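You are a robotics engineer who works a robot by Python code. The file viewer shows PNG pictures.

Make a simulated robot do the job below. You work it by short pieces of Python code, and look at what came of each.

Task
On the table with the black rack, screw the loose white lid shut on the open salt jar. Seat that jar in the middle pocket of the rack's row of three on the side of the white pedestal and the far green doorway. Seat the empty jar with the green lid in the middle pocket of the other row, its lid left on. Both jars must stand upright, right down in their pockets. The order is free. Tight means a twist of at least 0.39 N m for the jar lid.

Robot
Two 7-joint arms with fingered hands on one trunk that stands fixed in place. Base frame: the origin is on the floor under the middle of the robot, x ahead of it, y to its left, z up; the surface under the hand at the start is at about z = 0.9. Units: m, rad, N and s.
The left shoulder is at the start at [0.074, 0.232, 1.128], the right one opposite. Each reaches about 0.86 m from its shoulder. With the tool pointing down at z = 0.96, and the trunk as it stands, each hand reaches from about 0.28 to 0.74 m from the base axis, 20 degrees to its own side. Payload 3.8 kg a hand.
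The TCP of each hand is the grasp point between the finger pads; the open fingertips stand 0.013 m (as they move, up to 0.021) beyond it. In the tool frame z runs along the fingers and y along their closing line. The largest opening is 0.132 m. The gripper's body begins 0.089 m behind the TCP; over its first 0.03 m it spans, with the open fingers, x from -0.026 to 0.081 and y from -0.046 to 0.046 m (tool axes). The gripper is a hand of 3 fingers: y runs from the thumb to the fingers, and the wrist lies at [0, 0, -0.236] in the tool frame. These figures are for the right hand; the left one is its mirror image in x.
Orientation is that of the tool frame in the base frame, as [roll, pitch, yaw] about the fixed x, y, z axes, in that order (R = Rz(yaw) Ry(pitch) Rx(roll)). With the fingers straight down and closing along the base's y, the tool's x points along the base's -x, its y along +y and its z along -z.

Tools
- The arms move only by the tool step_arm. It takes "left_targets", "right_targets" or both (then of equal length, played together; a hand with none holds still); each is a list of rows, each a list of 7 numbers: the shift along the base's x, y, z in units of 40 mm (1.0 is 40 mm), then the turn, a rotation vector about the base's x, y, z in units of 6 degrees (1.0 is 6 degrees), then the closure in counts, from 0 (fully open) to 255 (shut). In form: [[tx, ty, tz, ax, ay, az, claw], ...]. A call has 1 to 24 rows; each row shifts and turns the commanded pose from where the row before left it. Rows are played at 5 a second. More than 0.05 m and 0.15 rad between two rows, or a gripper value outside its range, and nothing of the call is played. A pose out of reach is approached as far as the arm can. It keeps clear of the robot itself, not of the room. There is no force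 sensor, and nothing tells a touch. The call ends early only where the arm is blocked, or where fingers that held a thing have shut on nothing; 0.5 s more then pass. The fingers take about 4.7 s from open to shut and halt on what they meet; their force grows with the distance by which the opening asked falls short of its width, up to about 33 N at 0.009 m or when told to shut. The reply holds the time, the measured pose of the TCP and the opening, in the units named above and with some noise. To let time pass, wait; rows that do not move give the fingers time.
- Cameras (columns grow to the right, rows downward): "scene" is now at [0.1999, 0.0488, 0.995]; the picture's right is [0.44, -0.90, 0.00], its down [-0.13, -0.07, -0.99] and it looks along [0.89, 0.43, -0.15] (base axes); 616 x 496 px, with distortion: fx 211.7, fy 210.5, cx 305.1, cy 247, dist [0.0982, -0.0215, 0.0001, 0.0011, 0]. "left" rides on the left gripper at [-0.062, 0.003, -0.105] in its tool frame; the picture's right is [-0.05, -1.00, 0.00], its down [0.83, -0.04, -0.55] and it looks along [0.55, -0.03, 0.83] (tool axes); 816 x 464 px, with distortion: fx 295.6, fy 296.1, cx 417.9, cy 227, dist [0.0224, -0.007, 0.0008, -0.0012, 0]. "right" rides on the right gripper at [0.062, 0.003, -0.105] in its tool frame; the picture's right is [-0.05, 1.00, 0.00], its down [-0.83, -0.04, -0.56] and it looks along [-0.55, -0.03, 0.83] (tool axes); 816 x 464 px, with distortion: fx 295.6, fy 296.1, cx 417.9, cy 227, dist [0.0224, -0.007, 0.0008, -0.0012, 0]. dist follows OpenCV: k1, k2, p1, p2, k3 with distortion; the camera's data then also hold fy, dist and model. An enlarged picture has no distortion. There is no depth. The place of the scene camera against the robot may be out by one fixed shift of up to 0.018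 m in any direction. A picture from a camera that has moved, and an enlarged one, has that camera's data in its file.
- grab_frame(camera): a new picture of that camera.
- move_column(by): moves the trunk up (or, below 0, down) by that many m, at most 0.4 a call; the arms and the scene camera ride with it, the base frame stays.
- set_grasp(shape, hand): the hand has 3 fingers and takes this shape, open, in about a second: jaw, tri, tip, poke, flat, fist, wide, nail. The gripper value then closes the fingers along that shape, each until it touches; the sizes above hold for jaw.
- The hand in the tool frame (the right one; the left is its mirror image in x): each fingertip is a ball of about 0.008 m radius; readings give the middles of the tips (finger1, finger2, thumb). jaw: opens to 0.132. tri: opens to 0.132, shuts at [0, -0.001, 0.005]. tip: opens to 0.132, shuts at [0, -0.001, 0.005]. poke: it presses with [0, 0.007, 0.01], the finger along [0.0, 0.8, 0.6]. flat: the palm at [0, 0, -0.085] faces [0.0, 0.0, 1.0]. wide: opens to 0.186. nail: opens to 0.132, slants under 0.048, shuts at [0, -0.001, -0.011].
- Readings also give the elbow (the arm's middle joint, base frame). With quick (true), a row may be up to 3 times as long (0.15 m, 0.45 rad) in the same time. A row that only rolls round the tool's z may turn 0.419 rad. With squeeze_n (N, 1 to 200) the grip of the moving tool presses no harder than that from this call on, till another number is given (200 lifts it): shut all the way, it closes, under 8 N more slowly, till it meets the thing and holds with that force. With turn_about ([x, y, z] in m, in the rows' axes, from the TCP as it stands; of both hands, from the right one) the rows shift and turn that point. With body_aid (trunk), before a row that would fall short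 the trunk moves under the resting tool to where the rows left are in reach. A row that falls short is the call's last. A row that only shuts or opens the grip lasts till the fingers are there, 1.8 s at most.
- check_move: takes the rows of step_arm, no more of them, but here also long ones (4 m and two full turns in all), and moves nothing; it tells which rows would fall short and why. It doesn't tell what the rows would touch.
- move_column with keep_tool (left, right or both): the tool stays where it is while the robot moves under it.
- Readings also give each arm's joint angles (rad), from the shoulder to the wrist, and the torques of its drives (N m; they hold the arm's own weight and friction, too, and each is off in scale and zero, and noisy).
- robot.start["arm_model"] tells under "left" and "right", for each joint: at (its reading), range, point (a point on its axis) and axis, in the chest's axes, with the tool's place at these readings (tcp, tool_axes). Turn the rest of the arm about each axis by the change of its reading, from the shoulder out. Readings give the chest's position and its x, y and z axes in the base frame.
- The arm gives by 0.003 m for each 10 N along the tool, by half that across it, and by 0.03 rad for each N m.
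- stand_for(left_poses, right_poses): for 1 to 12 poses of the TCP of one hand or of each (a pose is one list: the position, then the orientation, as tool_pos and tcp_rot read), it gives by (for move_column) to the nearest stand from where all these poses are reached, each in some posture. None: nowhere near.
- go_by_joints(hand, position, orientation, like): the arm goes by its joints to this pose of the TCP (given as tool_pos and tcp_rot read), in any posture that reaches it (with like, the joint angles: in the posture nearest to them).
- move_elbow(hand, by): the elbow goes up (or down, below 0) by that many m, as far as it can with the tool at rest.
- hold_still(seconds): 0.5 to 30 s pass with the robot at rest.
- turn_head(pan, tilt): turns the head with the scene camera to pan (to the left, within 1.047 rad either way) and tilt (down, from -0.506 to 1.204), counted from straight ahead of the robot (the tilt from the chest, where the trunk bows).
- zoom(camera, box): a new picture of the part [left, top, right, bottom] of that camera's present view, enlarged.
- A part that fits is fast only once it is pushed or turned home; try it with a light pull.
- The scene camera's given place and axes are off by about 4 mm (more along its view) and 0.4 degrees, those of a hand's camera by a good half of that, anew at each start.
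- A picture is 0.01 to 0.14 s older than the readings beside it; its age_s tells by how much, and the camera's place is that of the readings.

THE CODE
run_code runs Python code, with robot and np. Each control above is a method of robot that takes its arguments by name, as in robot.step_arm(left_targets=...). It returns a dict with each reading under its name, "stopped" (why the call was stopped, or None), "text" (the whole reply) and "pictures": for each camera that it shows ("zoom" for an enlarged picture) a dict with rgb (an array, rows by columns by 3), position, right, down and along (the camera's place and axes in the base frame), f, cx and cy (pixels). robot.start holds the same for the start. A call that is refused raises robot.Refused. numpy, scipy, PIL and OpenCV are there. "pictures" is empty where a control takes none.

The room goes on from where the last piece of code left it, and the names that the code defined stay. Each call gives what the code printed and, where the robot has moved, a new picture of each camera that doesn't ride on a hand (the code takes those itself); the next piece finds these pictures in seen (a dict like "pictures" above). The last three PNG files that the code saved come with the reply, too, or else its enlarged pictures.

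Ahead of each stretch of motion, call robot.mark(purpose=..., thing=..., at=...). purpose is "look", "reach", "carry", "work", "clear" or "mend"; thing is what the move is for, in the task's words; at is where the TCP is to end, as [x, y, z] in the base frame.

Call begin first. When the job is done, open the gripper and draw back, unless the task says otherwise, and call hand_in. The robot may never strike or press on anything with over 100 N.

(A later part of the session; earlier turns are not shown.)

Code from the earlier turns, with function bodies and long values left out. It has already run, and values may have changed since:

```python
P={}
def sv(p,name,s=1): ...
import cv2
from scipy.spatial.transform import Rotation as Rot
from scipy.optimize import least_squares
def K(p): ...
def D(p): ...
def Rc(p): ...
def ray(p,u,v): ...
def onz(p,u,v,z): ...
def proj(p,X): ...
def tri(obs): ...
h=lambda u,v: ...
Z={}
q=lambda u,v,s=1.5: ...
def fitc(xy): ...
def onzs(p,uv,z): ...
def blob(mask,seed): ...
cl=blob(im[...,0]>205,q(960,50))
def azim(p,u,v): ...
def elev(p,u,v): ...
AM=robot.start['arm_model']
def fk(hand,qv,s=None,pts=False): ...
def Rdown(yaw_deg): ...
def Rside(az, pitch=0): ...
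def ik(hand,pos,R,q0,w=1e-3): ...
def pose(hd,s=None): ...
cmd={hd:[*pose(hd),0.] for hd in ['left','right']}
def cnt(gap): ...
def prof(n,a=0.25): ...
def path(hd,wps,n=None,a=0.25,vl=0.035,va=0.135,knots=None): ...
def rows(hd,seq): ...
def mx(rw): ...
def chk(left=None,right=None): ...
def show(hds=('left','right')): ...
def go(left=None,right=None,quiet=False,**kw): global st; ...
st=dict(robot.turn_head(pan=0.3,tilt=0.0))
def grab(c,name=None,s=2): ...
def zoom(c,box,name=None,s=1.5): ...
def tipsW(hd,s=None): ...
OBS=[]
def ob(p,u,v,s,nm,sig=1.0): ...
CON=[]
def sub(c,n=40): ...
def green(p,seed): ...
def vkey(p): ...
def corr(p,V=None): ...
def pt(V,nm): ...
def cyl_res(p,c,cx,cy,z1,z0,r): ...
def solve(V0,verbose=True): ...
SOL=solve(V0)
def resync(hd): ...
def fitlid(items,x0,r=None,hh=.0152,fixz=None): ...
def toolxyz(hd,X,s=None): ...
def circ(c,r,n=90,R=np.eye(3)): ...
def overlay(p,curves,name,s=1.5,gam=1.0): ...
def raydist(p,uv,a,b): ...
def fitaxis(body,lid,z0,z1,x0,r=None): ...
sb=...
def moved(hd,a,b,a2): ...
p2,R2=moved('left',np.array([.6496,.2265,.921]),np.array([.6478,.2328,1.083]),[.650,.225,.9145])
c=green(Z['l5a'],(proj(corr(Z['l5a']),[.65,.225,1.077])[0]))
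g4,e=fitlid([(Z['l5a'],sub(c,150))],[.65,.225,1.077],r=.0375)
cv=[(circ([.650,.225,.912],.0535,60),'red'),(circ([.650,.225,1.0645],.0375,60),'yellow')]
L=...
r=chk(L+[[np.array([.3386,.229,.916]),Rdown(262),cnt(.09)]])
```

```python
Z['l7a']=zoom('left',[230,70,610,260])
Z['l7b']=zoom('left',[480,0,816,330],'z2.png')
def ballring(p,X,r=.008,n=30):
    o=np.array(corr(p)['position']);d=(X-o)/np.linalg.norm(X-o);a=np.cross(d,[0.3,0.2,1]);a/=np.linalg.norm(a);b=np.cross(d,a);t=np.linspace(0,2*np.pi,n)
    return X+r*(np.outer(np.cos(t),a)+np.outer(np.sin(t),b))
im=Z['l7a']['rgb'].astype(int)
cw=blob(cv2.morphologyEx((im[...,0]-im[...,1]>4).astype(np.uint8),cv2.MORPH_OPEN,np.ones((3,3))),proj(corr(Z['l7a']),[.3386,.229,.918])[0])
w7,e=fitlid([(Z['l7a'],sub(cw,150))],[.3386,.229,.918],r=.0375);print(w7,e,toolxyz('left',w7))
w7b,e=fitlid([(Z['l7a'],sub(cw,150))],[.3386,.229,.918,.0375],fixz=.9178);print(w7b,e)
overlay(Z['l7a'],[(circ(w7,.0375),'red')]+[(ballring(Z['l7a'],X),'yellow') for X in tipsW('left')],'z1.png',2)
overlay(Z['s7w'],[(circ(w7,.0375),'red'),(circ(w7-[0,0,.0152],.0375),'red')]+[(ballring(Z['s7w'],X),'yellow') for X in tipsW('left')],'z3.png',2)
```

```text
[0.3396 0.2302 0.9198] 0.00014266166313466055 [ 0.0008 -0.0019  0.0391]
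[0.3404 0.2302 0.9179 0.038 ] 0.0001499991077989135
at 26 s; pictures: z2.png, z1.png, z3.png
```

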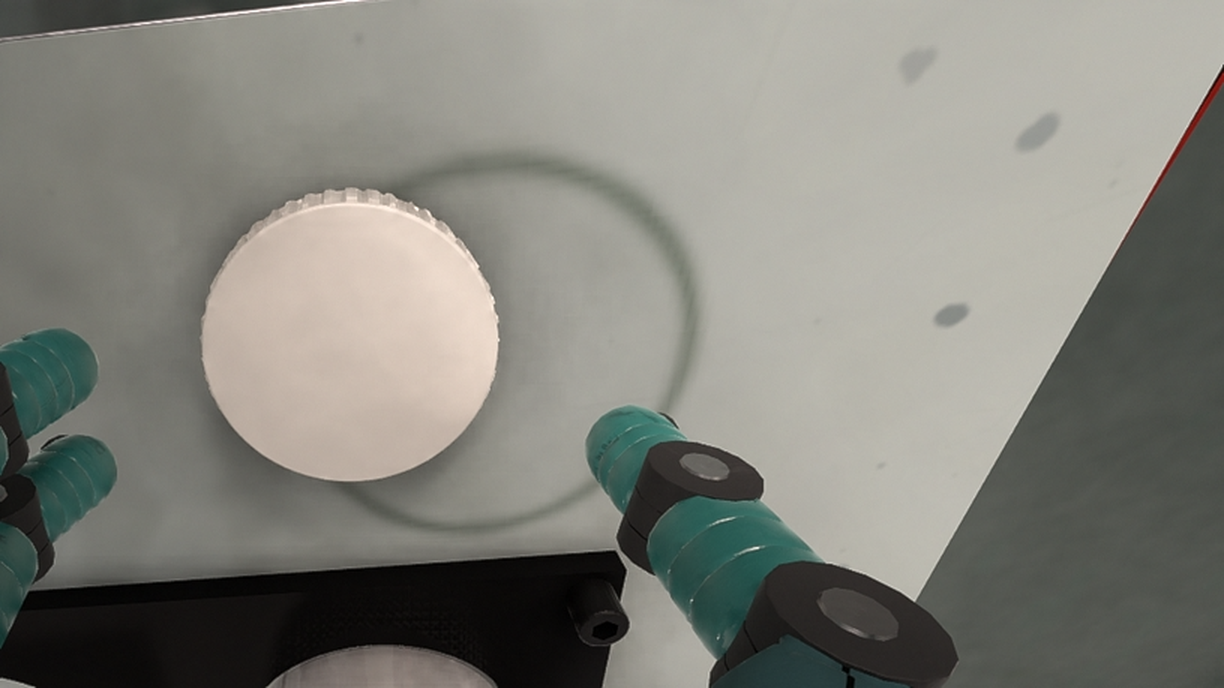

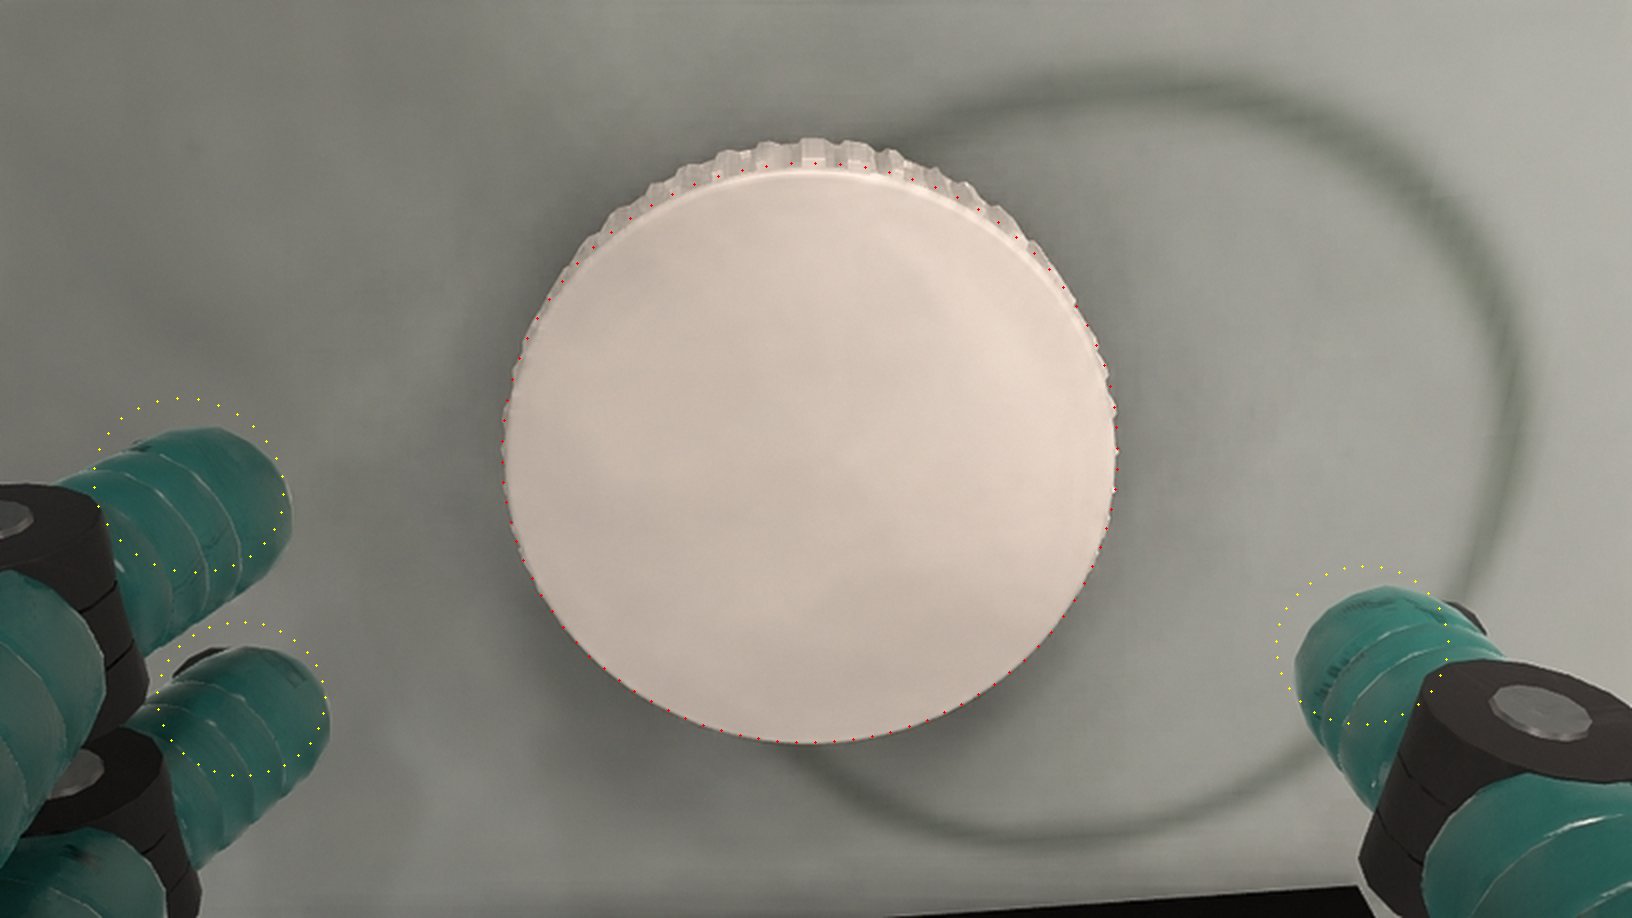

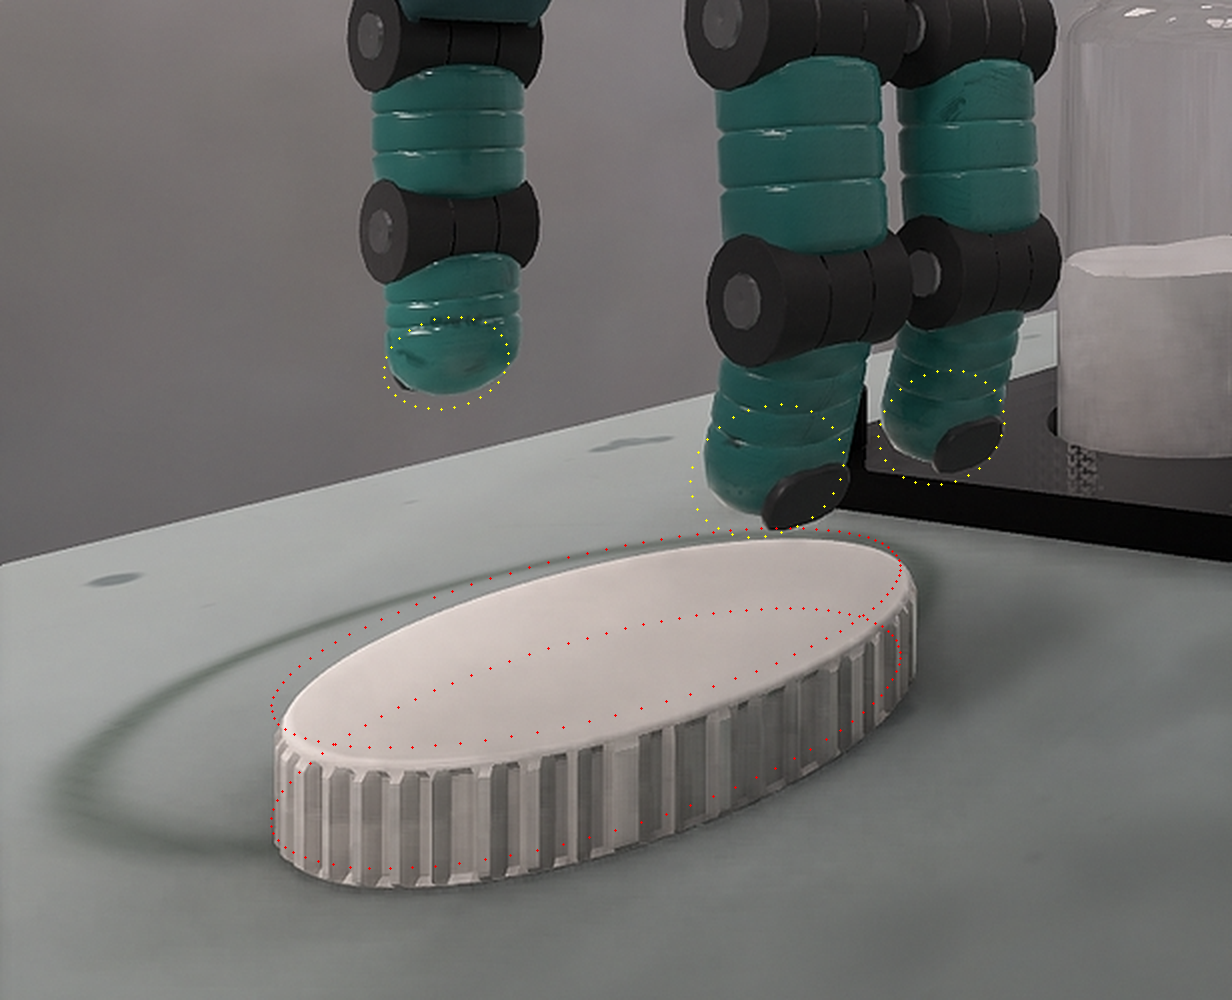

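```python
ob(Z['l4a'],1351,206,2,'FLt');ob(Z['l4a'],1207,190,2,'bFL');ob(Z['l4a'],816,889,2,'FRt');ob(Z['l4a'],779,852,2,'bFR')
ob(Z['l7b'],627,569,1.5,'NLt');ob(Z['l7b'],616,551,1.5,'NLb');ob(Z['l7b'],606,629,1.5,'bNL');ob(Z['l7b'],1037,132,1.5,'st1',1.5)
ob(P['left7'],171,614,2,'NRt',.6);ob(P['left7'],194,592,2,'NRb',.6)
# replace lid terms by cylinder silhouettes
CON=[c for c in CON if c[3]!='w']
CON.append((Z['l7a'],sub(cw),'lid','w'))
def whitec(p,X,th=4):
    im=p['rgb'].astype(int);m=cv2.morphologyEx((im[...,0]-im[...,1]>th).astype(np.uint8),cv2.MORPH_OPEN,np.ones((3,3)));return blob(m,proj(corr(p),X)[0])
CON.append((Z['la'],sub(cl),'lid','w'))
CON.append((Z['s7w'],np.array([q(u,v,2) for u,v in [(274,760),(274,830),(300,875),(350,886),(420,886),(500,878),(600,858),(700,826),(800,779),(870,732),(917,660),(917,610),(870,548),(790,539),(700,546),(600,563),(500,591),(400,633),(320,684)]]),'lid','w'))
# fingertips, with the visible ball 1.5 mm short of the model ball allowed for
OBS=[o for o in OBS if isinstance(o[2],str)]
class Tip:
    def __init__(s,hd,i,stt): s.X=tipsW(hd,stt)[i];s.z=pose(hd,stt)[1][:,2]
_pt=pt
def pt(V,nm): return nm.X-nm.z*V['tipdz'][0] if isinstance(nm,Tip) else _pt(V,nm)
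s2=Z['s2b']['st'];s7=Z['l7a']['st']
ob(Z['s2b'],212,248,2,Tip('left',0,s2),5);ob(Z['s2b'],222,106,2,Tip('left',1,s2),6);ob(Z['s2b'],1057,513,2,Tip('left',2,s2),4)
ob(Z['s2c'],428,690,2,Tip('right',0,s2),4);ob(Z['s2c'],510,805,2,Tip('right',1,s2),4);ob(Z['s2c'],388,350,2,Tip('right',2,s2),5)
ob(Z['l7a'],202,511,2,Tip('left',0,s7),3);ob(Z['l7a'],248,719,2,Tip('left',1,s7),3);ob(Z['l7a'],1378,664,2,Tip('left',2,s7),3)
ob(Z['s7w'],779,456,2,Tip('left',0,s7),3);ob(Z['s7w'],944,412,2,Tip('left',1,s7),3);ob(Z['s7w'],453,350,2,Tip('left',2,s7),3)
V1=dict(SOL);V1['w']=[.339,.229,.918,.0375,.0152];V1['tipdz']=[.001]
SOL=solve(V1)
print(toolxyz('left',SOL['w'][:3]))
```

```text
zb [0.9017] +- [0.9]
zt [0.9114] +- [0.9]
zbolt [0.9271] +- [0.9]
NR [ 0.4247 -0.0253] +- [0.6 0.5]
NL [0.425  0.3142] +- [0.6 0.6]
FR [ 0.8714 -0.0258] +- [1.8 1.1]
FL [0.8716 0.3131] +- [1.6 1.2]
bNR [0.4354 0.0114] +- [0.6 0.5]
bNL [0.4353 0.3036] +- [0.7 0.6]
bFR [0.8288 0.0109] +- [1.5 1. ]
bFL [0.8161 0.3027] +- [1.3 1.1]
st1 [0.3044 0.3932] +- [0.6 0.7]
r1 [0.5081 0.0624] +- [0.6 0.5]
r2 [0.6516 0.0623] +- [0.9 0.7]
r3 [0.7956 0.0621] +- [1.3 0.9]
l2 [0.6517 0.2263] +- [0.9 0.8]
l3 [0.7956 0.226 ] +- [1.2 1. ]
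rp [0.0537] +- [0.2]
g [0.3634 0.1124 1.0644 0.0376 0.0153] +- [0.4 0.4 0.8 0.2 0.4]
w [0.3396 0.2294 0.9167 0.0379 0.0155] +- [0.4 0.4 1.  0.2 0.4]
mleft [ 0.0047  0.0001 -0.0055 -0.0004 -0.0016 -0.0008] +- [2.2 2.  2.1 0.5 1.  0.8]
mright [ 0.0018 -0.0024  0.0018  0.0011  0.0035  0.0006] +- [1.5 1.6 1.9 0.8 0.7 1.1]
mscene [-0.0026  0.0029 -0.0006 -0.0004  0.0001  0.0005] +- [1.7 2.1 1.5 1.5 2.7 1. ]
shift [ 0.0022 -0.0006 -0.0111] +- [1.4 1.4 2.9]
vright[0.31, 0.003, 1.376] [-0.0007  0.0006  0.0005 -0.0003 -0.0002 -0.0001] +- [1.4 1.4 1.2 0.6 0.5 0.4]
vleft[0.4, 0.162, 1.229] [ 0.0004 -0.0006 -0.0001  0.0001  0.0002 -0.0009] +- [1.4 1.5 1.4 0.4 0.5 0.9]
vright[0.444, -0.143, 1.201] [ 0.001  -0.001  -0.0003  0.0004  0.0004  0.0001] +- [1.5 1.6 1.2 0.7 0.7 0.4]
vscene[0.204, 0.032, 1.013] [ 0.     -0.0003 -0.0001 -0.     -0.0001 -0.0001] +- [1.3 1.2 1.3 0.4 0.4 0.4]
vscene[0.192, -0.063, 0.995] [-0.0002  0.0001 -0.0001 -0.      0.0001  0.    ] +- [1.3 1.3 1.4 0.5 0.4 0.5]
vscene[0.2, 0.049, 0.995] [-0.0003  0.0003  0.0002  0.0001 -0.      0.    ] +- [1.4 1.4 1.4 0.5 0.4 0.5]
vleft[0.298, 0.198, 1.331] [ 0.0005 -0.0009 -0.0014  0.0005  0.0002 -0.    ] +- [1.4 1.7 2.  0.7 0.5 0.5]
tipdz [0.0008] +- [0.9]
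vleft[0.63, 0.285, 1.184] [ 0.      0.0029  0.0002 -0.0004  0.      0.0006] +- [1.3 3.1 1.4 0.7 0.5 0.8]
vleft[0.278, 0.234, 1.066] [-0.0004  0.      0.0005 -0.0002 -0.001   0.    ] +- [1.5 1.3 1.4 0.4 0.7 0.5]
vscene[0.204, 0.032, 1.012] [ 0.0003  0.     -0.     -0.0001  0.0001  0.    ] +- [1.4 1.4 1.4 0.5 0.4 0.5]
[0.8, 0.2, 0.5, 0.6, 1.8, 0.3, 0.4, 0.2, 1.1, 1.1, 0.5, 0.2, 0.2, 0.3, 0.3, 0.5, 0.0, 1.0, 0.5, 0.4, 0.6, 0.6, 0.3, 0.1, 0.4, 0.6, 0.3, 0.6, 0.6, 0.1, 0.1, 0.2, 0.1, 0.4, 1.2, 0.3, 0.7, 0.2, 0.4, 0.5, 0.1, 0.2, 0.5, 0.3, 0.0, 0.4, 1.0, 0.2, 1.0, 0.6, 0.4, 0.5, 1.5, 1.3, 0.4, 0.3, 0.2, 0.7, 0.5, 0.7, 0.3, 0.3, 0.2, 0.9, 0.7, 0.3, 0.4, 0.5, 0.6, 0.3, 0.5, 0.2, 0.2, 0.6, 0.6]
[ 0.001  -0.001   0.0422]
at 26 s; pictures: none, as the robot has not moved
```

```python
go(path('left',[([.3396,.2288,.9162],Rdown(262),cnt(.086))],n=6))
p=zoom('left',[230,70,610,290]);c=whitec(p,[.3396,.229,.917]);w8,e=fitlid([(p,sub(c,150))],[.3396,.229,.917],r=.0379,hh=.0155);t8=toolxyz('left',w8);print(w8,e,t8)
if abs(t8[0])<.0015:
    go([[cmd['left'][0],cmd['left'][1],255]],squeeze_n=10)
    Z['l8a']=p=zoom('left',[230,70,610,290],'z1.png');c=whitec(p,[.3396,.229,.917]);w8,e=fitlid([(p,sub(c,150))],[.3396,.229,.917],r=.0379,hh=.0155);t8=toolxyz('left',w8);print(w8,e,t8)
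Z['s8w']=zoom('scene',[0,260,230,440],'z2.png',2)
```

```text
left pos [0.339  0.2301 0.9147] err mm [-0.6  1.3 -1.5] rot err deg [0.14 0.33 0.15] gap 0.0842
  q [2.337, 1.562, -1.868, 2.457, -1.367, 1.262, 2.707] tau [8.96, -1.61, 4.23, -1.51, 0.13, -0.01, -0.03] elbow [0.2254, 0.4922, 1.2376]
  tips [[-0.0118, 0.0507, 0.0048], [0.0122, 0.0512, 0.0062], [0.0004, -0.0518, 0.0043]]
t 27.4 chest [0.031, -0.0002, 1.1061] stopped None
[0.34   0.2299 0.9171] 0.00017763543291951858 [ 0.001   0.     -0.0024]
left pos [0.3393 0.2297 0.9151] err mm [-0.3  0.9 -1.1] rot err deg [0.14 0.33 0.04] gap 0.0681
  q [2.337, 1.562, -1.868, 2.456, -1.365, 1.262, 2.709] tau [8.57, -0.79, 4.04, -1.34, 0.05, -0.03, -0.05] elbow [0.2282, 0.4933, 1.2382]
  tips [[-0.0125, 0.0407, 0.0056], [0.0118, 0.0412, 0.0046], [-0.0002, -0.0442, 0.0043]]
t 29.3 chest [0.031, -0.0003, 1.1061] stopped None
[0.3399 0.2306 0.9176] 0.00023798804853685657 [ 0.0005 -0.001  -0.0025]
at 29 s; pictures: scene, z1.png, z2.png
```

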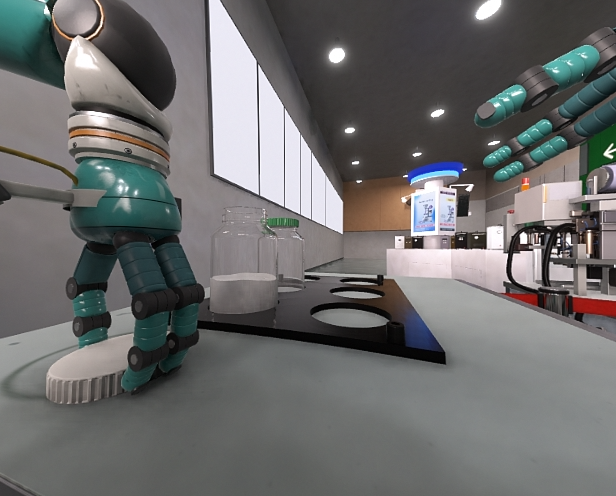

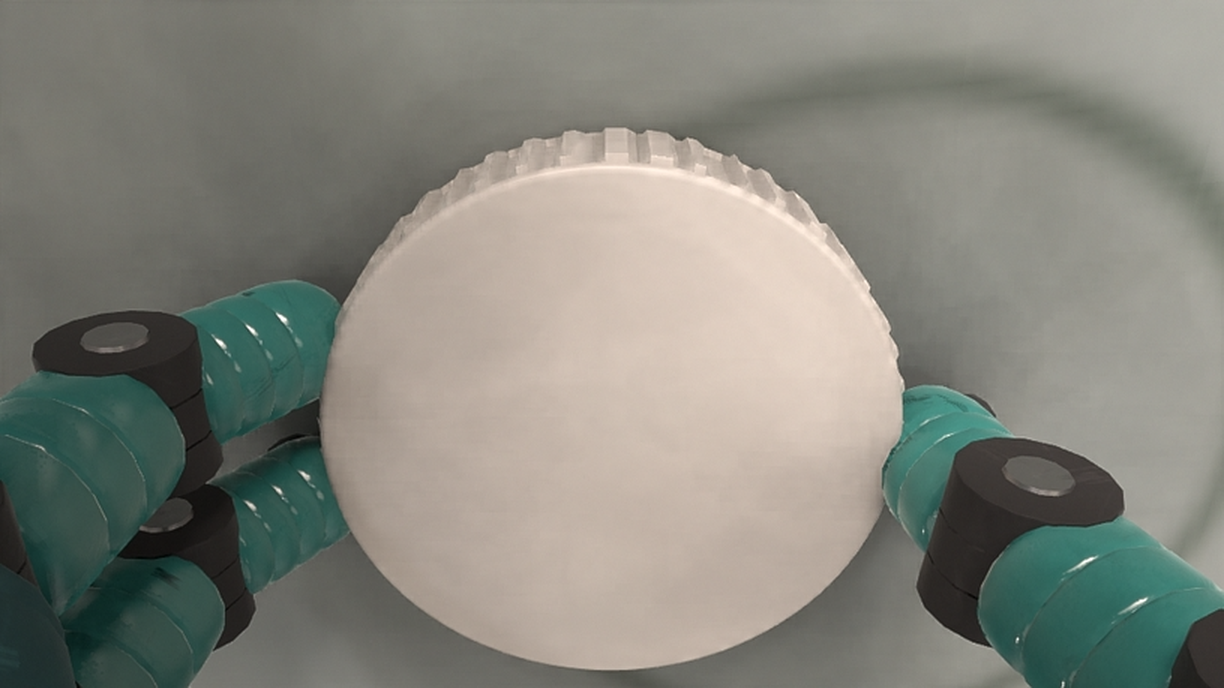

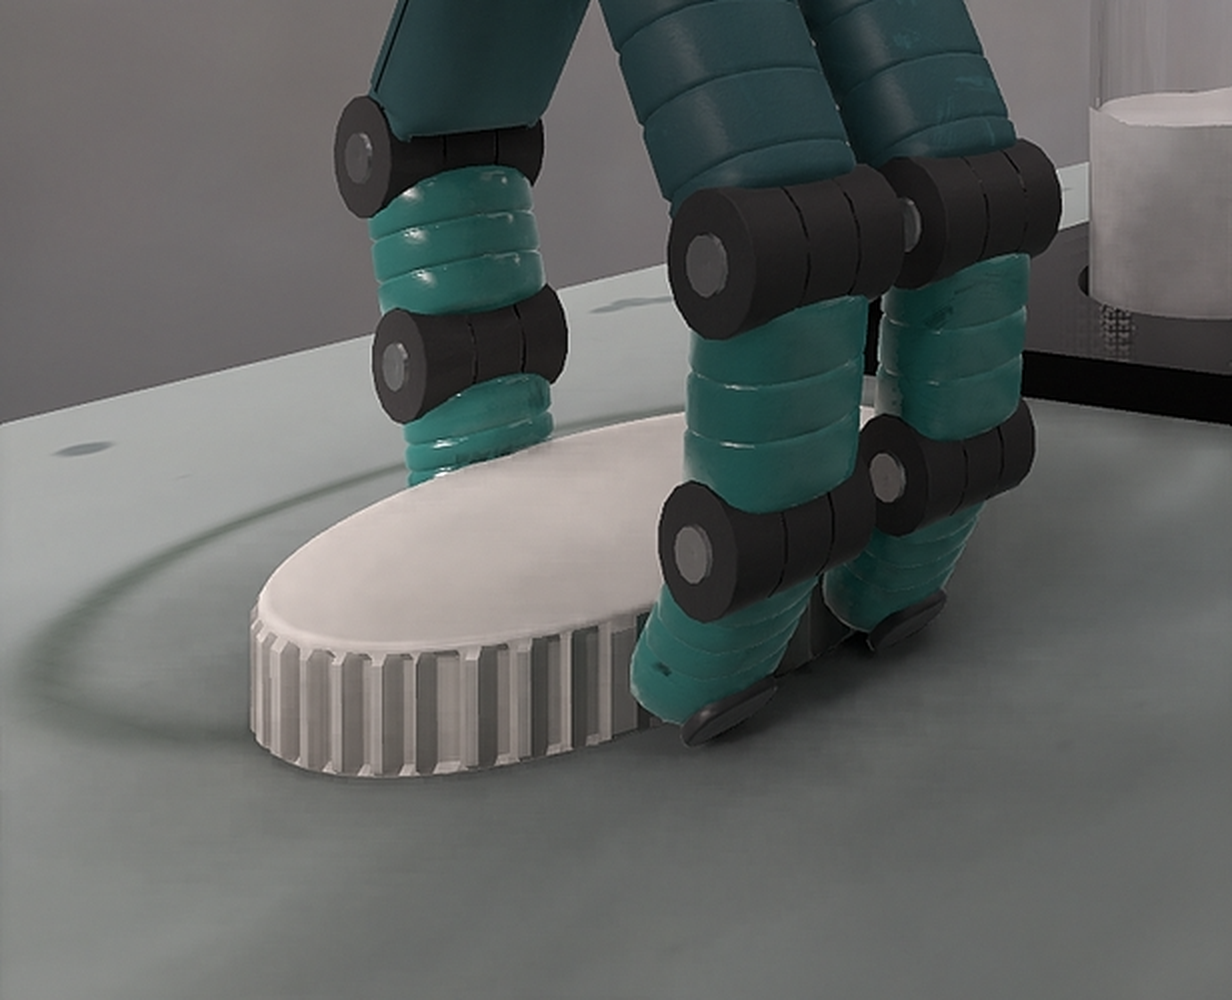

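```python
sj,e=fitaxis(sb,[],.9015,1.062,[.507,.225]);print(sj,e)
SJ=(sj[:2]+sj[2:4])/2
o,d=ray(corr(Z['s4a']),*q(505,99,2.3));rn=np.mean([raydist(Z['s4a'],q(u,v,2.3),np.r_[SJ,.9],np.r_[SJ,1.1]) for u,v in [(344,145),(739,160)]])
dist=np.linalg.norm(SJ-o[:2])-rn;print('SJ',SJ,'neck r',rn,'rim z',o[2]+d[2]/np.hypot(*d[:2])*dist)
def spheres(hd,p,R,gap):
    sx=1 if hd=='right' else -1;t=gap/2+.008;k=min(t+.016,.073);S=[]
    for x,sg in [(.012,1),(-.012,1),(0,-1)]:
        S+=[(x,sg*t,.005,.01),(x,sg*k,-.016,.012),(x,sg*k,-.03,.011),(x,sg*k,-.046,.013),(x,sg*(k+.03)/2,-.07,.012)]
    S+=[(0,.02,-.115,.028),(0,-.02,-.115,.028),(0,0,-.16,.033),(0,0,-.2,.035),(0,0,-.236,.04),(sx*.069,0,-.117,.021),(-sx*.032,0,-.125,.018)]
    S=np.array(S);return S[:,:3]@R.T+p,S[:,3]
def clear(l,r,gl,gr):
    A,ra=spheres('left',l[0],l[1],gl);B,rb=spheres('right',r[0],r[1],gr)
    return (np.linalg.norm(A[:,None]-B[None],axis=2)-ra[:,None]-rb[None]).min()
def jarclear(hd,w,gap,c):
    A,ra=spheres(hd,w[0],w[1],gap);dr=np.linalg.norm(A[:,:2]-c,axis=1)-np.interp(A[:,2],[1.025,1.045],[.0515,.038]);dz=A[:,2]-1.064
    return (np.where(dz>0,np.hypot(np.maximum(dr,0),dz),dr)-ra).min()
RG=Rside(55,10);dirh=np.array([np.cos(np.radians(55)),np.sin(np.radians(55)),0]);PG=np.r_[SJ,.966]+.006*dirh+.0007*RG[:,1]
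Rr=path('right',[([.44,.05,1.03],Rside(59,16),0),(PG-.085*RG[:,2],RG),(PG-.04*RG[:,2],RG),(PG,RG)],n=22,knots=[0,.38,.7,.86,1])
RL=Rdown(290);PL=np.r_[SJ,1.09]-RL@np.r_[t8[:2],0]
L=path('left',[([.345,.229,1.0],Rdown(265),255),([.385,.228,1.085],Rdown(273)),([.45,.227,1.103],Rdown(283)),(PL,RL)],n=22,knots=[0,.28,.58,.8,1])
print([round(clear(l,r_,.068,.132),3) for l,r_ in zip(L,Rr)])
print('salt',[round(jarclear('right',w,.132,SJ),3) for w in Rr][-9:],'green',[round(jarclear('right',w,.132,SOL['l2']),3) for w in Rr][-4:])
print('screw',min(clear([np.r_[SJ,1.06],Rdown(a)],Rr[-1],.09,.1) for a in range(0,360,10)))
A,ra=spheres('right',PG,RG,.1);print('lowest',(A[:,2]-ra).min())
r=chk(L,Rr)
qr,e=ik('right',PG,RG,np.array(st['right_joint angles']));print(qr,e,fk('right',qr,pts=True)[2][3])
```

```text
[0.5076 0.2268 0.508  0.2271 0.0516] [-0.05  0.07 -0.02  0.04  0.26 -0.45  0.17  0.01 -0.03]
SJ [0.5078 0.227 ] neck r 0.03340696826289435 rim z 1.0620071985696617
[np.float64(0.23), np.float64(0.222), np.float64(0.209), np.float64(0.187), np.float64(0.161), np.float64(0.13), np.float64(0.103), np.float64(0.082), np.float64(0.061), np.float64(0.053), np.float64(0.055), np.float64(0.064), np.float64(0.073), np.float64(0.071), np.float64(0.063), np.float64(0.059), np.float64(0.054), np.float64(0.049), np.float64(0.046), np.float64(0.045), np.float64(0.044), np.float64(0.044)]
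salt [np.float64(0.045), np.float64(0.033), np.float64(0.024), np.float64(0.017), np.float64(0.013), np.float64(0.012), np.float64(0.011), np.float64(0.01), np.float64(0.009)] green [np.float64(0.032), np.float64(0.025), np.float64(0.021), np.float64(0.02)]
screw 0.002406665386320554
lowest 0.9381921741119755
left (22, np.float64(0.0215), np.float64(0.0479))
right (22, np.float64(0.0256), np.float64(0.03))
every row is in reach
left fingertips at the last pose, as now bent (base frame): [[0.51, 0.184, 1.086], [0.532, 0.192, 1.085], [0.492, 0.268, 1.086]]
right fingertips at the last pose, as now bent (base frame): [[0.577, 0.194, 0.977], [0.575, 0.191, 0.953], [0.453, 0.277, 0.965]]
[ 2.2764  0.4222 -2.0111  1.8372  2.8623  0.8759  0.8228] 4.0971893940631945e-05 [ 0.3866 -0.1864  1.2011]
at 29 s; pictures: scene
```

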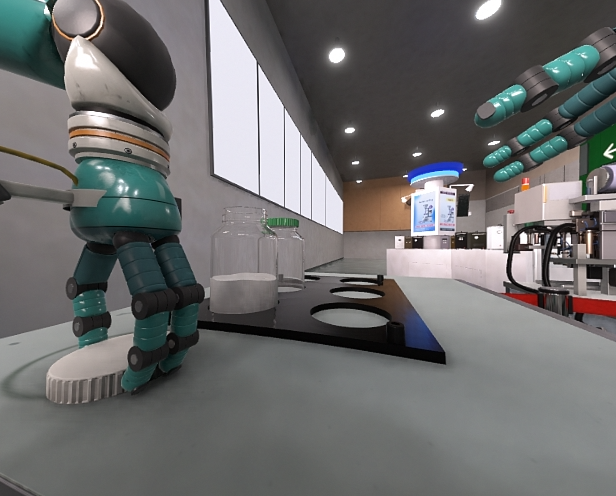

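```python
for pit,z,dd in [(10,.966,.006),(5,.964,.003),(4,.963,.003),(0,.968,.003)]:
    R_=Rside(55,pit);P_=np.r_[SJ,z]+dd*dirh;A,ra=spheres('right',P_,R_,.1)
    print(pit,z,'screw clear',[round(min(clear([np.r_[SJ,1.06],Rdown(a)],[P_,R_],g,.1) for a in range(0,360,10)),4) for g in(.068,.09)],'lowest',(A[:,2]-ra).min())
def family(hd,pos,R,zs):
    lo,hi=np.array(AM[hd]['range']).T
    for ez in zs:
        def f(qv):
            p,Rr,Ps=fk(hd,qv,pts=True);return np.r_[p-pos,0.3*Rot.from_matrix(Rr@R.T).as_rotvec(),Ps[3][2]-ez]
        o=least_squares(f,[1.7,.6,-1.4,1.85,.1,-.7,3.0]);x=o.x;wr=lambda a:(a+np.pi)%(2*np.pi)-np.pi
        print(ez,np.round(wr(x),2),'flip',np.round([wr(x[4]+np.pi),-x[5],wr(x[6]+np.pi)],2),round(o.cost,6),fk(hd,x,pts=True)[2][3])
RG=Rside(55,4);PG=np.r_[SJ,.963]+.003*dirh+.0007*RG[:,1]
print('pre');family('right',np.array([.44,.05,1.03]),Rside(59,14),[1.0,1.1,1.2,1.25])
print('grasp');family('right',PG,RG,[.95,1.0,1.05,1.1,1.15,1.2,1.25])
for az in [25,40]:
    print('place',az);family('right',np.array([.654,.064,.963]),Rside(az,4),[.95,1.0,1.05,1.1,1.15,1.2,1.25])
```

```text
10 0.966 screw clear [np.float64(0.011), np.float64(0.0025)] lowest 0.9381921741119755
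5 0.964 screw clear [np.float64(0.0257), np.float64(0.0175)] lowest 0.9250162375045213
4 0.963 screw clear [np.float64(0.0285), np.float64(0.0205)] lowest 0.9217975096097012
0 0.968 screw clear [np.float64(0.0344), np.float64(0.0263)] lowest 0.9179999999999999
pre
1.0 [ 1.27  0.97 -0.78  2.45  0.56 -0.82  2.41] flip [-2.58  0.82 -0.73] 0.0 [ 0.3109 -0.4324  1.    ]
1.1 [ 1.62  1.16 -1.2   2.47  0.27 -0.67  2.88] flip [-2.87  0.67 -0.26] 0.0 [ 0.3238 -0.4453  1.1   ]
1.2 [ 2.1   1.19 -1.75  2.47 -0.14 -0.65 -2.82] flip [3.01 0.65 0.32] 0.0 [ 0.3267 -0.4234  1.2   ]
1.25 [ 2.35  1.13 -2.03  2.46 -0.34 -0.69 -2.52] flip [2.8  0.69 0.62] 0.0 [ 0.3241 -0.3973  1.25  ]
grasp
0.95 [ 1.42  0.42 -1.15  1.83 -0.19 -0.67  2.82] flip [ 2.96  0.67 -0.33] 0.0 [ 0.3574 -0.2611  0.95  ]
1.0 [ 1.58  0.48 -1.34  1.83 -0.29 -0.72  3.12] flip [ 2.85  0.72 -0.03] 0.0 [ 0.3799 -0.2623  1.    ]
1.05 [ 1.75  0.51 -1.52  1.83 -0.36 -0.78 -2.9 ] flip [2.78 0.78 0.24] 0.0 [ 0.3942 -0.254   1.05  ]
1.1 [ 1.93  0.5  -1.71  1.83 -0.4  -0.85 -2.66] flip [2.74 0.85 0.48] 0.0 [ 0.4007 -0.2365  1.1   ]
1.15 [ 2.1   0.45 -1.91  1.83 -0.42 -0.94 -2.42] flip [2.72 0.94 0.72] 0.0 [ 0.3982 -0.2086  1.15  ]
1.2 [ 2.3   0.35 -2.12  1.82 -0.41 -1.03 -2.15] flip [2.73 1.03 0.99] 0.0 [ 0.383  -0.1659  1.2   ]
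1.25 [ 2.56  0.12 -2.42  1.81 -0.33 -1.17 -1.74] flip [2.82 1.17 1.4 ] 0.0 [ 0.3343 -0.0849  1.25  ]
place 25
0.95 [ 1.34  0.58 -1.01  1.78 -0.29 -0.93  2.91] flip [ 2.85  0.93 -0.24] 0.0 [ 0.3468 -0.3181  0.95  ]
1.0 [ 1.51  0.66 -1.23  1.78 -0.28 -0.98  3.14] flip [ 2.86  0.98 -0.  ] 0.0 [ 0.368 -0.325  1.   ]
1.05 [ 1.68  0.7  -1.45  1.78 -0.27 -1.03 -2.93] flip [2.87 1.03 0.21] 0.0 [ 0.3833 -0.3206  1.05  ]
1.1 [ 1.86  0.7  -1.69  1.78 -0.24 -1.08 -2.72] flip [2.9  1.08 0.43] 0.0 [ 0.393  -0.3052  1.1   ]
1.15 [ 2.05  0.66 -1.93  1.78 -0.2  -1.13 -2.49] flip [2.94 1.13 0.65] 0.0 [ 0.3964 -0.2773  1.15  ]
1.2 [ 2.25  0.55 -2.2   1.77 -0.14 -1.17 -2.22] flip [3.   1.17 0.92] 0.0 [ 0.3904 -0.2313  1.2   ]
1.25 [ 2.51  0.25 -2.59  1.76  0.   -1.2  -1.76] flip [-3.14  1.2   1.38] 0.0 [ 0.3554 -0.1306  1.25  ]
place 40
0.95 [ 1.29  0.67 -0.92  1.74 -0.08 -0.52  2.72] flip [ 3.06  0.52 -0.43] 0.0 [ 0.335  -0.3509  0.95  ]
1.0 [ 1.45  0.77 -1.15  1.74 -0.26 -0.56  3.1 ] flip [ 2.88  0.56 -0.04] 0.0 [ 0.3547 -0.3612  1.    ]
1.05 [ 1.63  0.82 -1.4   1.75 -0.4  -0.62 -2.86] flip [2.74 0.62 0.28] 0.0 [ 0.3701 -0.3591  1.05  ]
1.1 [ 1.82  0.83 -1.67  1.75 -0.49 -0.7  -2.58] flip [2.66 0.7  0.56] 0.0 [ 0.3815 -0.3453  1.1   ]
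1.15 [ 2.02  0.78 -1.94  1.75 -0.53 -0.81 -2.31] flip [2.61 0.81 0.83] 0.0 [ 0.3883 -0.3179  1.15  ]
1.2 [ 2.23  0.66 -2.25  1.74 -0.53 -0.93 -2.03] flip [2.61 0.93 1.11] 0.0 [ 0.3882 -0.2706  1.2   ]
1.25 [ 2.5   0.29 -2.74  1.72 -0.4  -1.16 -1.52] flip [2.74 1.16 1.63] 0.0 [ 0.361  -0.1477  1.25  ]
at 29 s; pictures: none, as the robot has not moved
```

```python
RG=Rside(55,6);PG=np.r_[SJ,.964]+.003*dirh+.0007*RG[:,1];PPRE=PG-.085*RG[:,2]+[0,0,.012]
family('right',PPRE,RG,[1.05,1.1,1.15,1.2])
L=path('left',[([.346,.229,1.0],Rdown(265),255),([.385,.228,1.08],Rdown(273)),([.45,.227,1.102],Rdown(283)),(PL,RL)],n=16,knots=[0,.28,.58,.8,1])
robot.mark(purpose="carry",thing="loose white lid",at=[float(PL[0]),float(PL[1]),1.068])
go(L)
Z['l9a']=zoom('left',[230,20,610,290],'z1.png',2)
Z['s9a']=zoom('scene',[195,165,305,255],'z2.png',2)
Z['r9a']=zoom('right',[260,0,400,80],'z3.png')
```

```text
1.05 [ 1.68  0.71 -1.44  2.19 -0.24 -0.89 -3.09] flip [2.91 0.89 0.06] 0.0 [ 0.3824 -0.3237  1.05  ]
1.1 [ 1.85  0.72 -1.63  2.19 -0.3  -0.94 -2.86] flip [2.84 0.94 0.28] 0.0 [ 0.3919 -0.3102  1.1   ]
1.15 [ 2.04  0.69 -1.81  2.19 -0.36 -1.   -2.64] flip [2.79 1.   0.5 ] 0.0 [ 0.3948 -0.2878  1.15  ]
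1.2 [ 2.22  0.63 -2.01  2.18 -0.39 -1.08 -2.41] flip [2.75 1.08 0.73] 0.0 [ 0.3897 -0.2545  1.2   ]
left pos [0.5063 0.2272 1.0897] err mm [-1.4  1.4 -0.3] rot err deg [-0.15  0.31  0.17] gap 0.068
  q [2.543, 1.26, -1.796, 1.59, -1.026, 1.632, 2.704] tau [13.1, -0.19, 4.79, -3.31, -0.05, -0.11, -0.07] elbow [0.2808, 0.4154, 1.2917]
  tips [[-0.0125, 0.0407, 0.0056], [0.0118, 0.0412, 0.0046], [-0.0002, -0.0442, 0.0043]]
t 33.0 chest [0.031, -0.0003, 1.1062] stopped None
at 33 s; pictures: scene, z1.png, z2.png, z3.png
```

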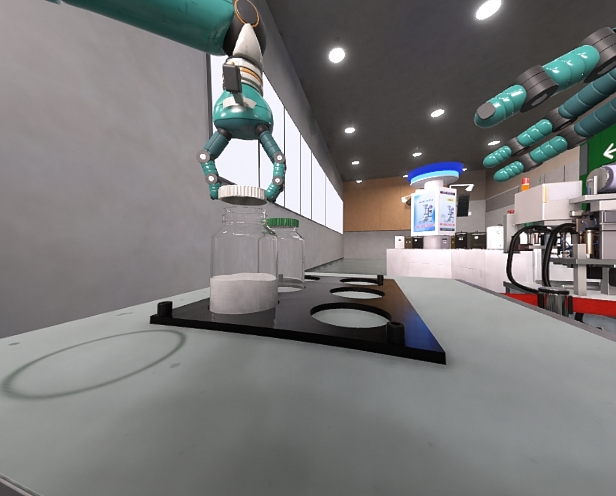

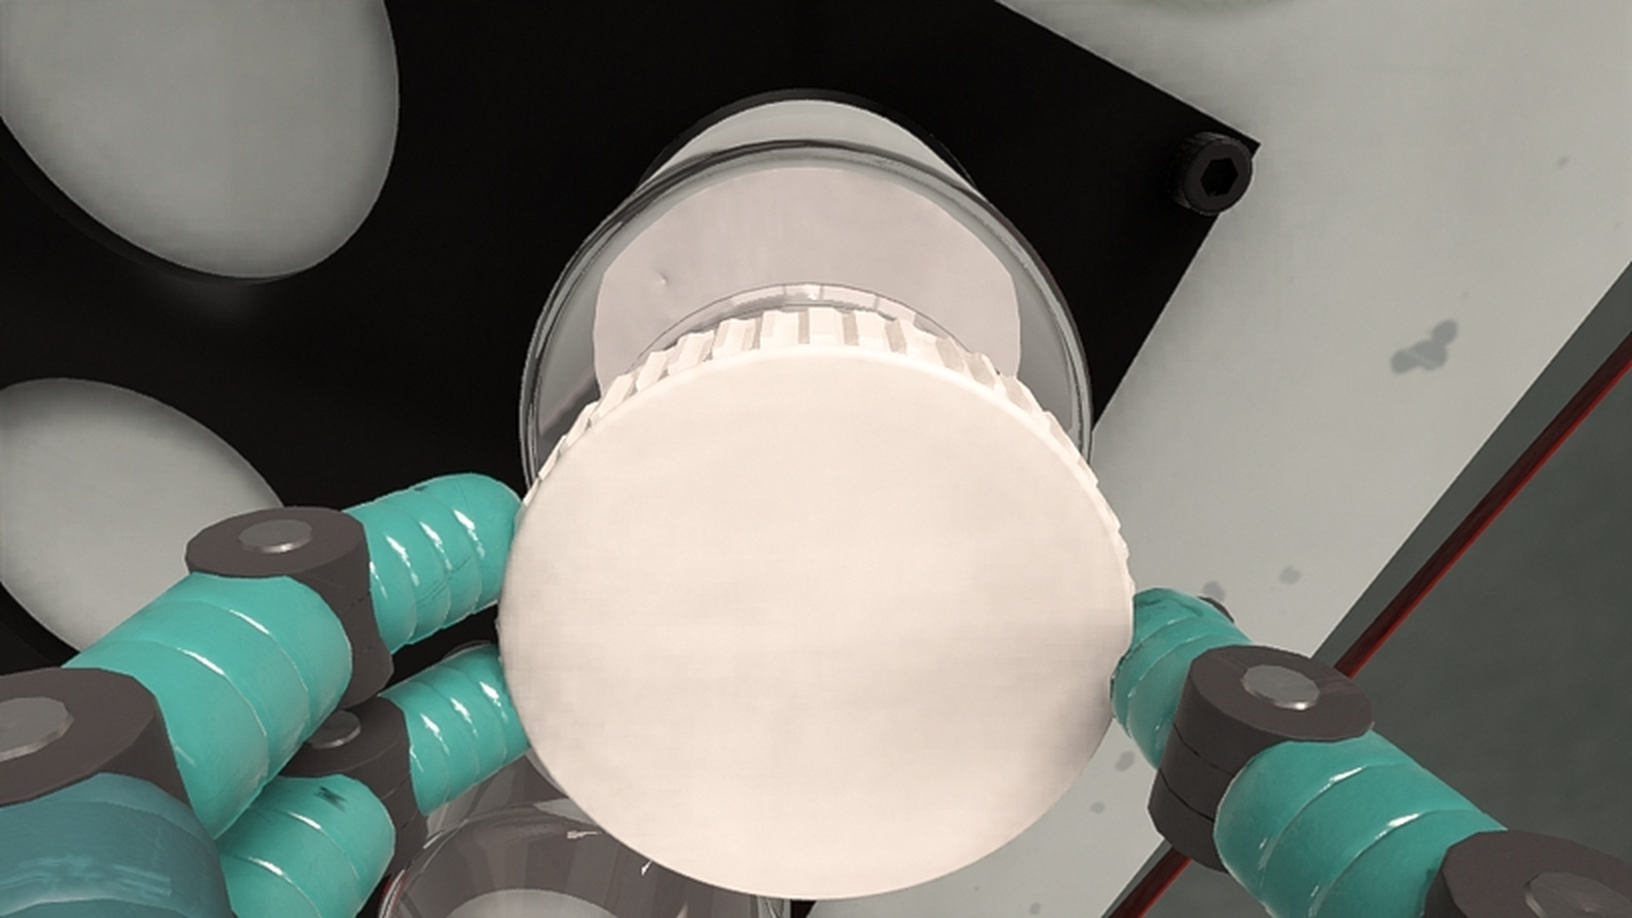

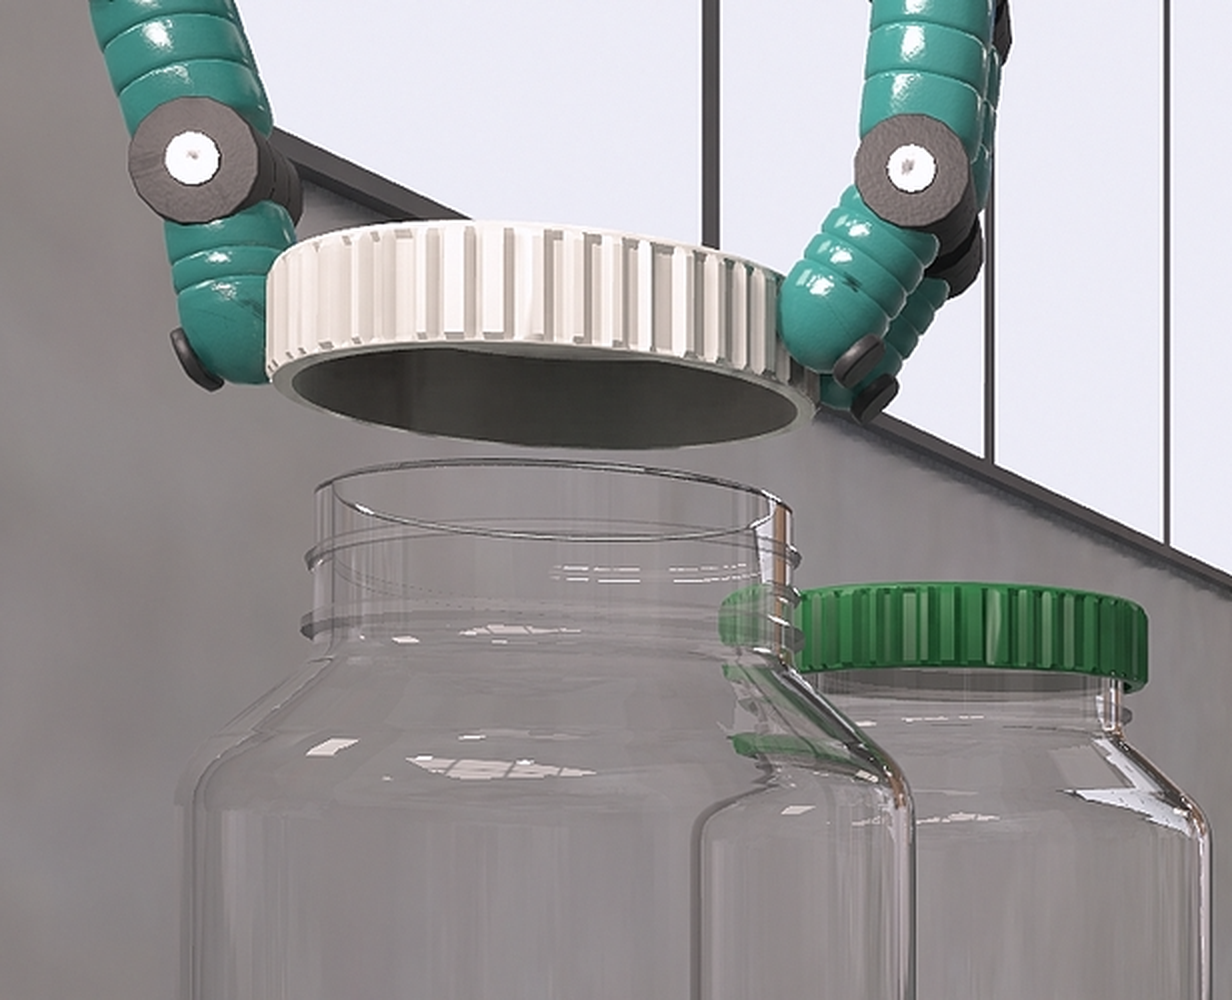

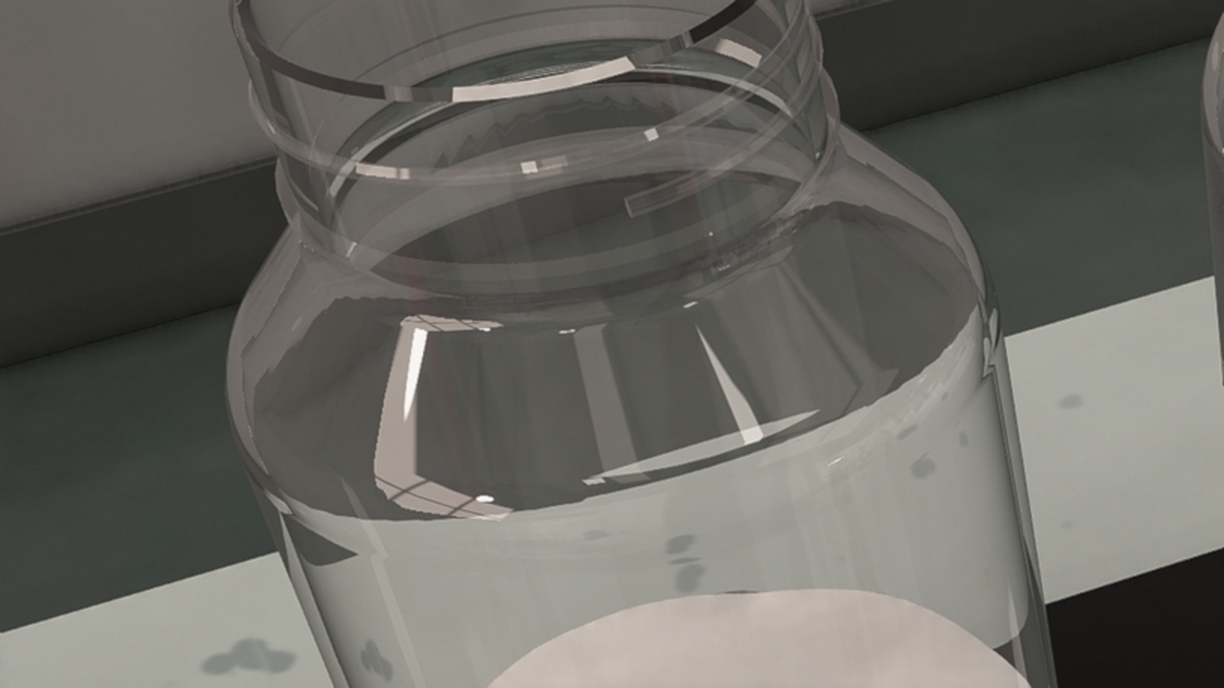

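```python
q0=np.array(st['right_joint angles']);q1,e=ik('right',PPRE,RG,np.array([2.15,.65,-1.93,2.18,2.765,1.05,.64]));print(q1,e)
for t in np.linspace(0,1,11):
    p,R,Ps=fk('right',q0+(q1-q0)*t,pts=True);A,ra=spheres('right',p,R,.132)
    print(round(t,1),p,'elbow',Ps[3],'wrist',Ps[5],'low',round((A[:,2]-ra).min(),3),'hands',round(clear(cmd['left'],[p,R],.068,.132),3),'salt',round(jarclear('right',[p,R],.132,SJ),3),'green',round(jarclear('right',[p,R],.132,SOL['l2']),3))
```

```text
[ 2.1517  0.6561 -1.9321  2.1832  2.7617  1.0481  0.639 ] 4.5606043316241784e-08
0.0 [ 0.4702 -0.0811  1.0996] elbow [ 0.202  -0.5147  1.2211] wrist [ 0.3795 -0.275   1.1996] low 1.077 hands 0.218 salt 0.246 green 0.303
0.1 [ 0.4707 -0.0422  1.1014] elbow [ 0.2311 -0.4993  1.2224] wrist [ 0.3882 -0.2479  1.1832] low 1.077 hands 0.188 salt 0.214 green 0.264
0.2 [ 0.471  -0.0069  1.1011] elbow [ 0.2586 -0.4812  1.2224] wrist [ 0.3936 -0.2205  1.1658] low 1.075 hands 0.161 salt 0.184 green 0.23
0.3 [0.4716 0.025  1.0981] elbow [ 0.2843 -0.4607  1.2213] wrist [ 0.3958 -0.1933  1.1476] low 1.071 hands 0.137 salt 0.157 green 0.2
0.4 [0.4724 0.0537 1.0918] elbow [ 0.3078 -0.4379  1.2188] wrist [ 0.3948 -0.1664  1.1287] low 1.062 hands 0.114 salt 0.132 green 0.175
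0.5 [0.4731 0.0793 1.0818] elbow [ 0.3289 -0.4131  1.2152] wrist [ 0.3905 -0.1404  1.1093] low 1.047 hands 0.092 salt 0.109 green 0.153
0.6 [0.4735 0.1019 1.0681] elbow [ 0.3475 -0.3866  1.2104] wrist [ 0.3832 -0.1155  1.0895] low 1.03 hands 0.077 salt 0.088 green 0.135
0.7 [0.4729 0.1213 1.0509] elbow [ 0.3633 -0.3585  1.2045] wrist [ 0.3729 -0.092   1.0694] low 1.011 hands 0.07 salt 0.073 green 0.117
0.8 [0.4709 0.1376 1.0308] elbow [ 0.3762 -0.3293  1.1976] wrist [ 0.36   -0.0702  1.0493] low 0.991 hands 0.072 salt 0.057 green 0.104
0.9 [0.4673 0.1505 1.0085] elbow [ 0.3861 -0.2992  1.1898] wrist [ 0.3445 -0.0504  1.0293] low 0.97 hands 0.078 salt 0.045 green 0.1
1.0 [0.4616 0.1598 0.9849] elbow [ 0.3928 -0.2685  1.181 ] wrist [ 0.3267 -0.0327  1.0096] low 0.948 hands 0.088 salt 0.044 green 0.102
at 33 s; pictures: none, as the robot has not moved
```

```python
robot.mark(purpose="reach",thing="open salt jar",at=[float(x) for x in PG])
r=robot.go_by_joints(hand='right',position=[float(x) for x in PPRE],orientation=[float(x) for x in Rot.from_matrix(RG).as_euler('xyz')],like=[float(x) for x in q1])
st=dict(r);cmd['right']=[PPRE.copy(),RG.copy(),0.];show()
P['right10']=grab('right');
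overlay(P['right10'],[(circ([*SJ,.9115],.0516),'red'),(circ([*SJ,.964],.0516),'yellow')],'right.png',2)
Rr=path('right',[(PG-.04*RG[:,2]+[0,0,.003],RG,0),(PG,RG)],n=7);r=chk(right=Rr)
```

```text
left pos [0.5064 0.2273 1.0897] err mm [-1.3  1.5 -0.3] rot err deg [-0.15  0.31  0.05] gap 0.068
  q [2.541, 1.26, -1.796, 1.59, -1.026, 1.63, 2.702] tau [13.63, -0.18, 4.74, -3.38, 0.05, -0.02, -0.03] elbow [0.2808, 0.4154, 1.2917]
  tips [[-0.0125, 0.0407, 0.0056], [0.0118, 0.0412, 0.0046], [-0.0002, -0.0442, 0.0043]]
right pos [0.4612 0.159  0.9847] err mm [-0.4 -0.8 -0.2] rot err deg [-0.15 -0.01  0.09] gap 0.1319
  q [2.087, 0.675, -1.871, 2.185, 2.772, 1.028, 0.564] tau [13.84, 2.61, 7.24, -0.03, -0.61, 0.46, -0.12] elbow [0.3957, -0.2772, 1.1664]
  tips [[0.0114, 0.0737, 0.0051], [-0.0124, 0.0741, 0.0056], [0.0, -0.0749, 0.0044]]
t 35.6 chest [0.0311, 0.0006, 1.1067] stopped None
right (7, np.float64(0.0165), np.float64(0.0))
every row is in reach
right fingertips at the last pose, as now bent (base frame): [[0.574, 0.192, 0.976], [0.573, 0.19, 0.952], [0.451, 0.275, 0.964]]
at 36 s; pictures: scene, right.png
```

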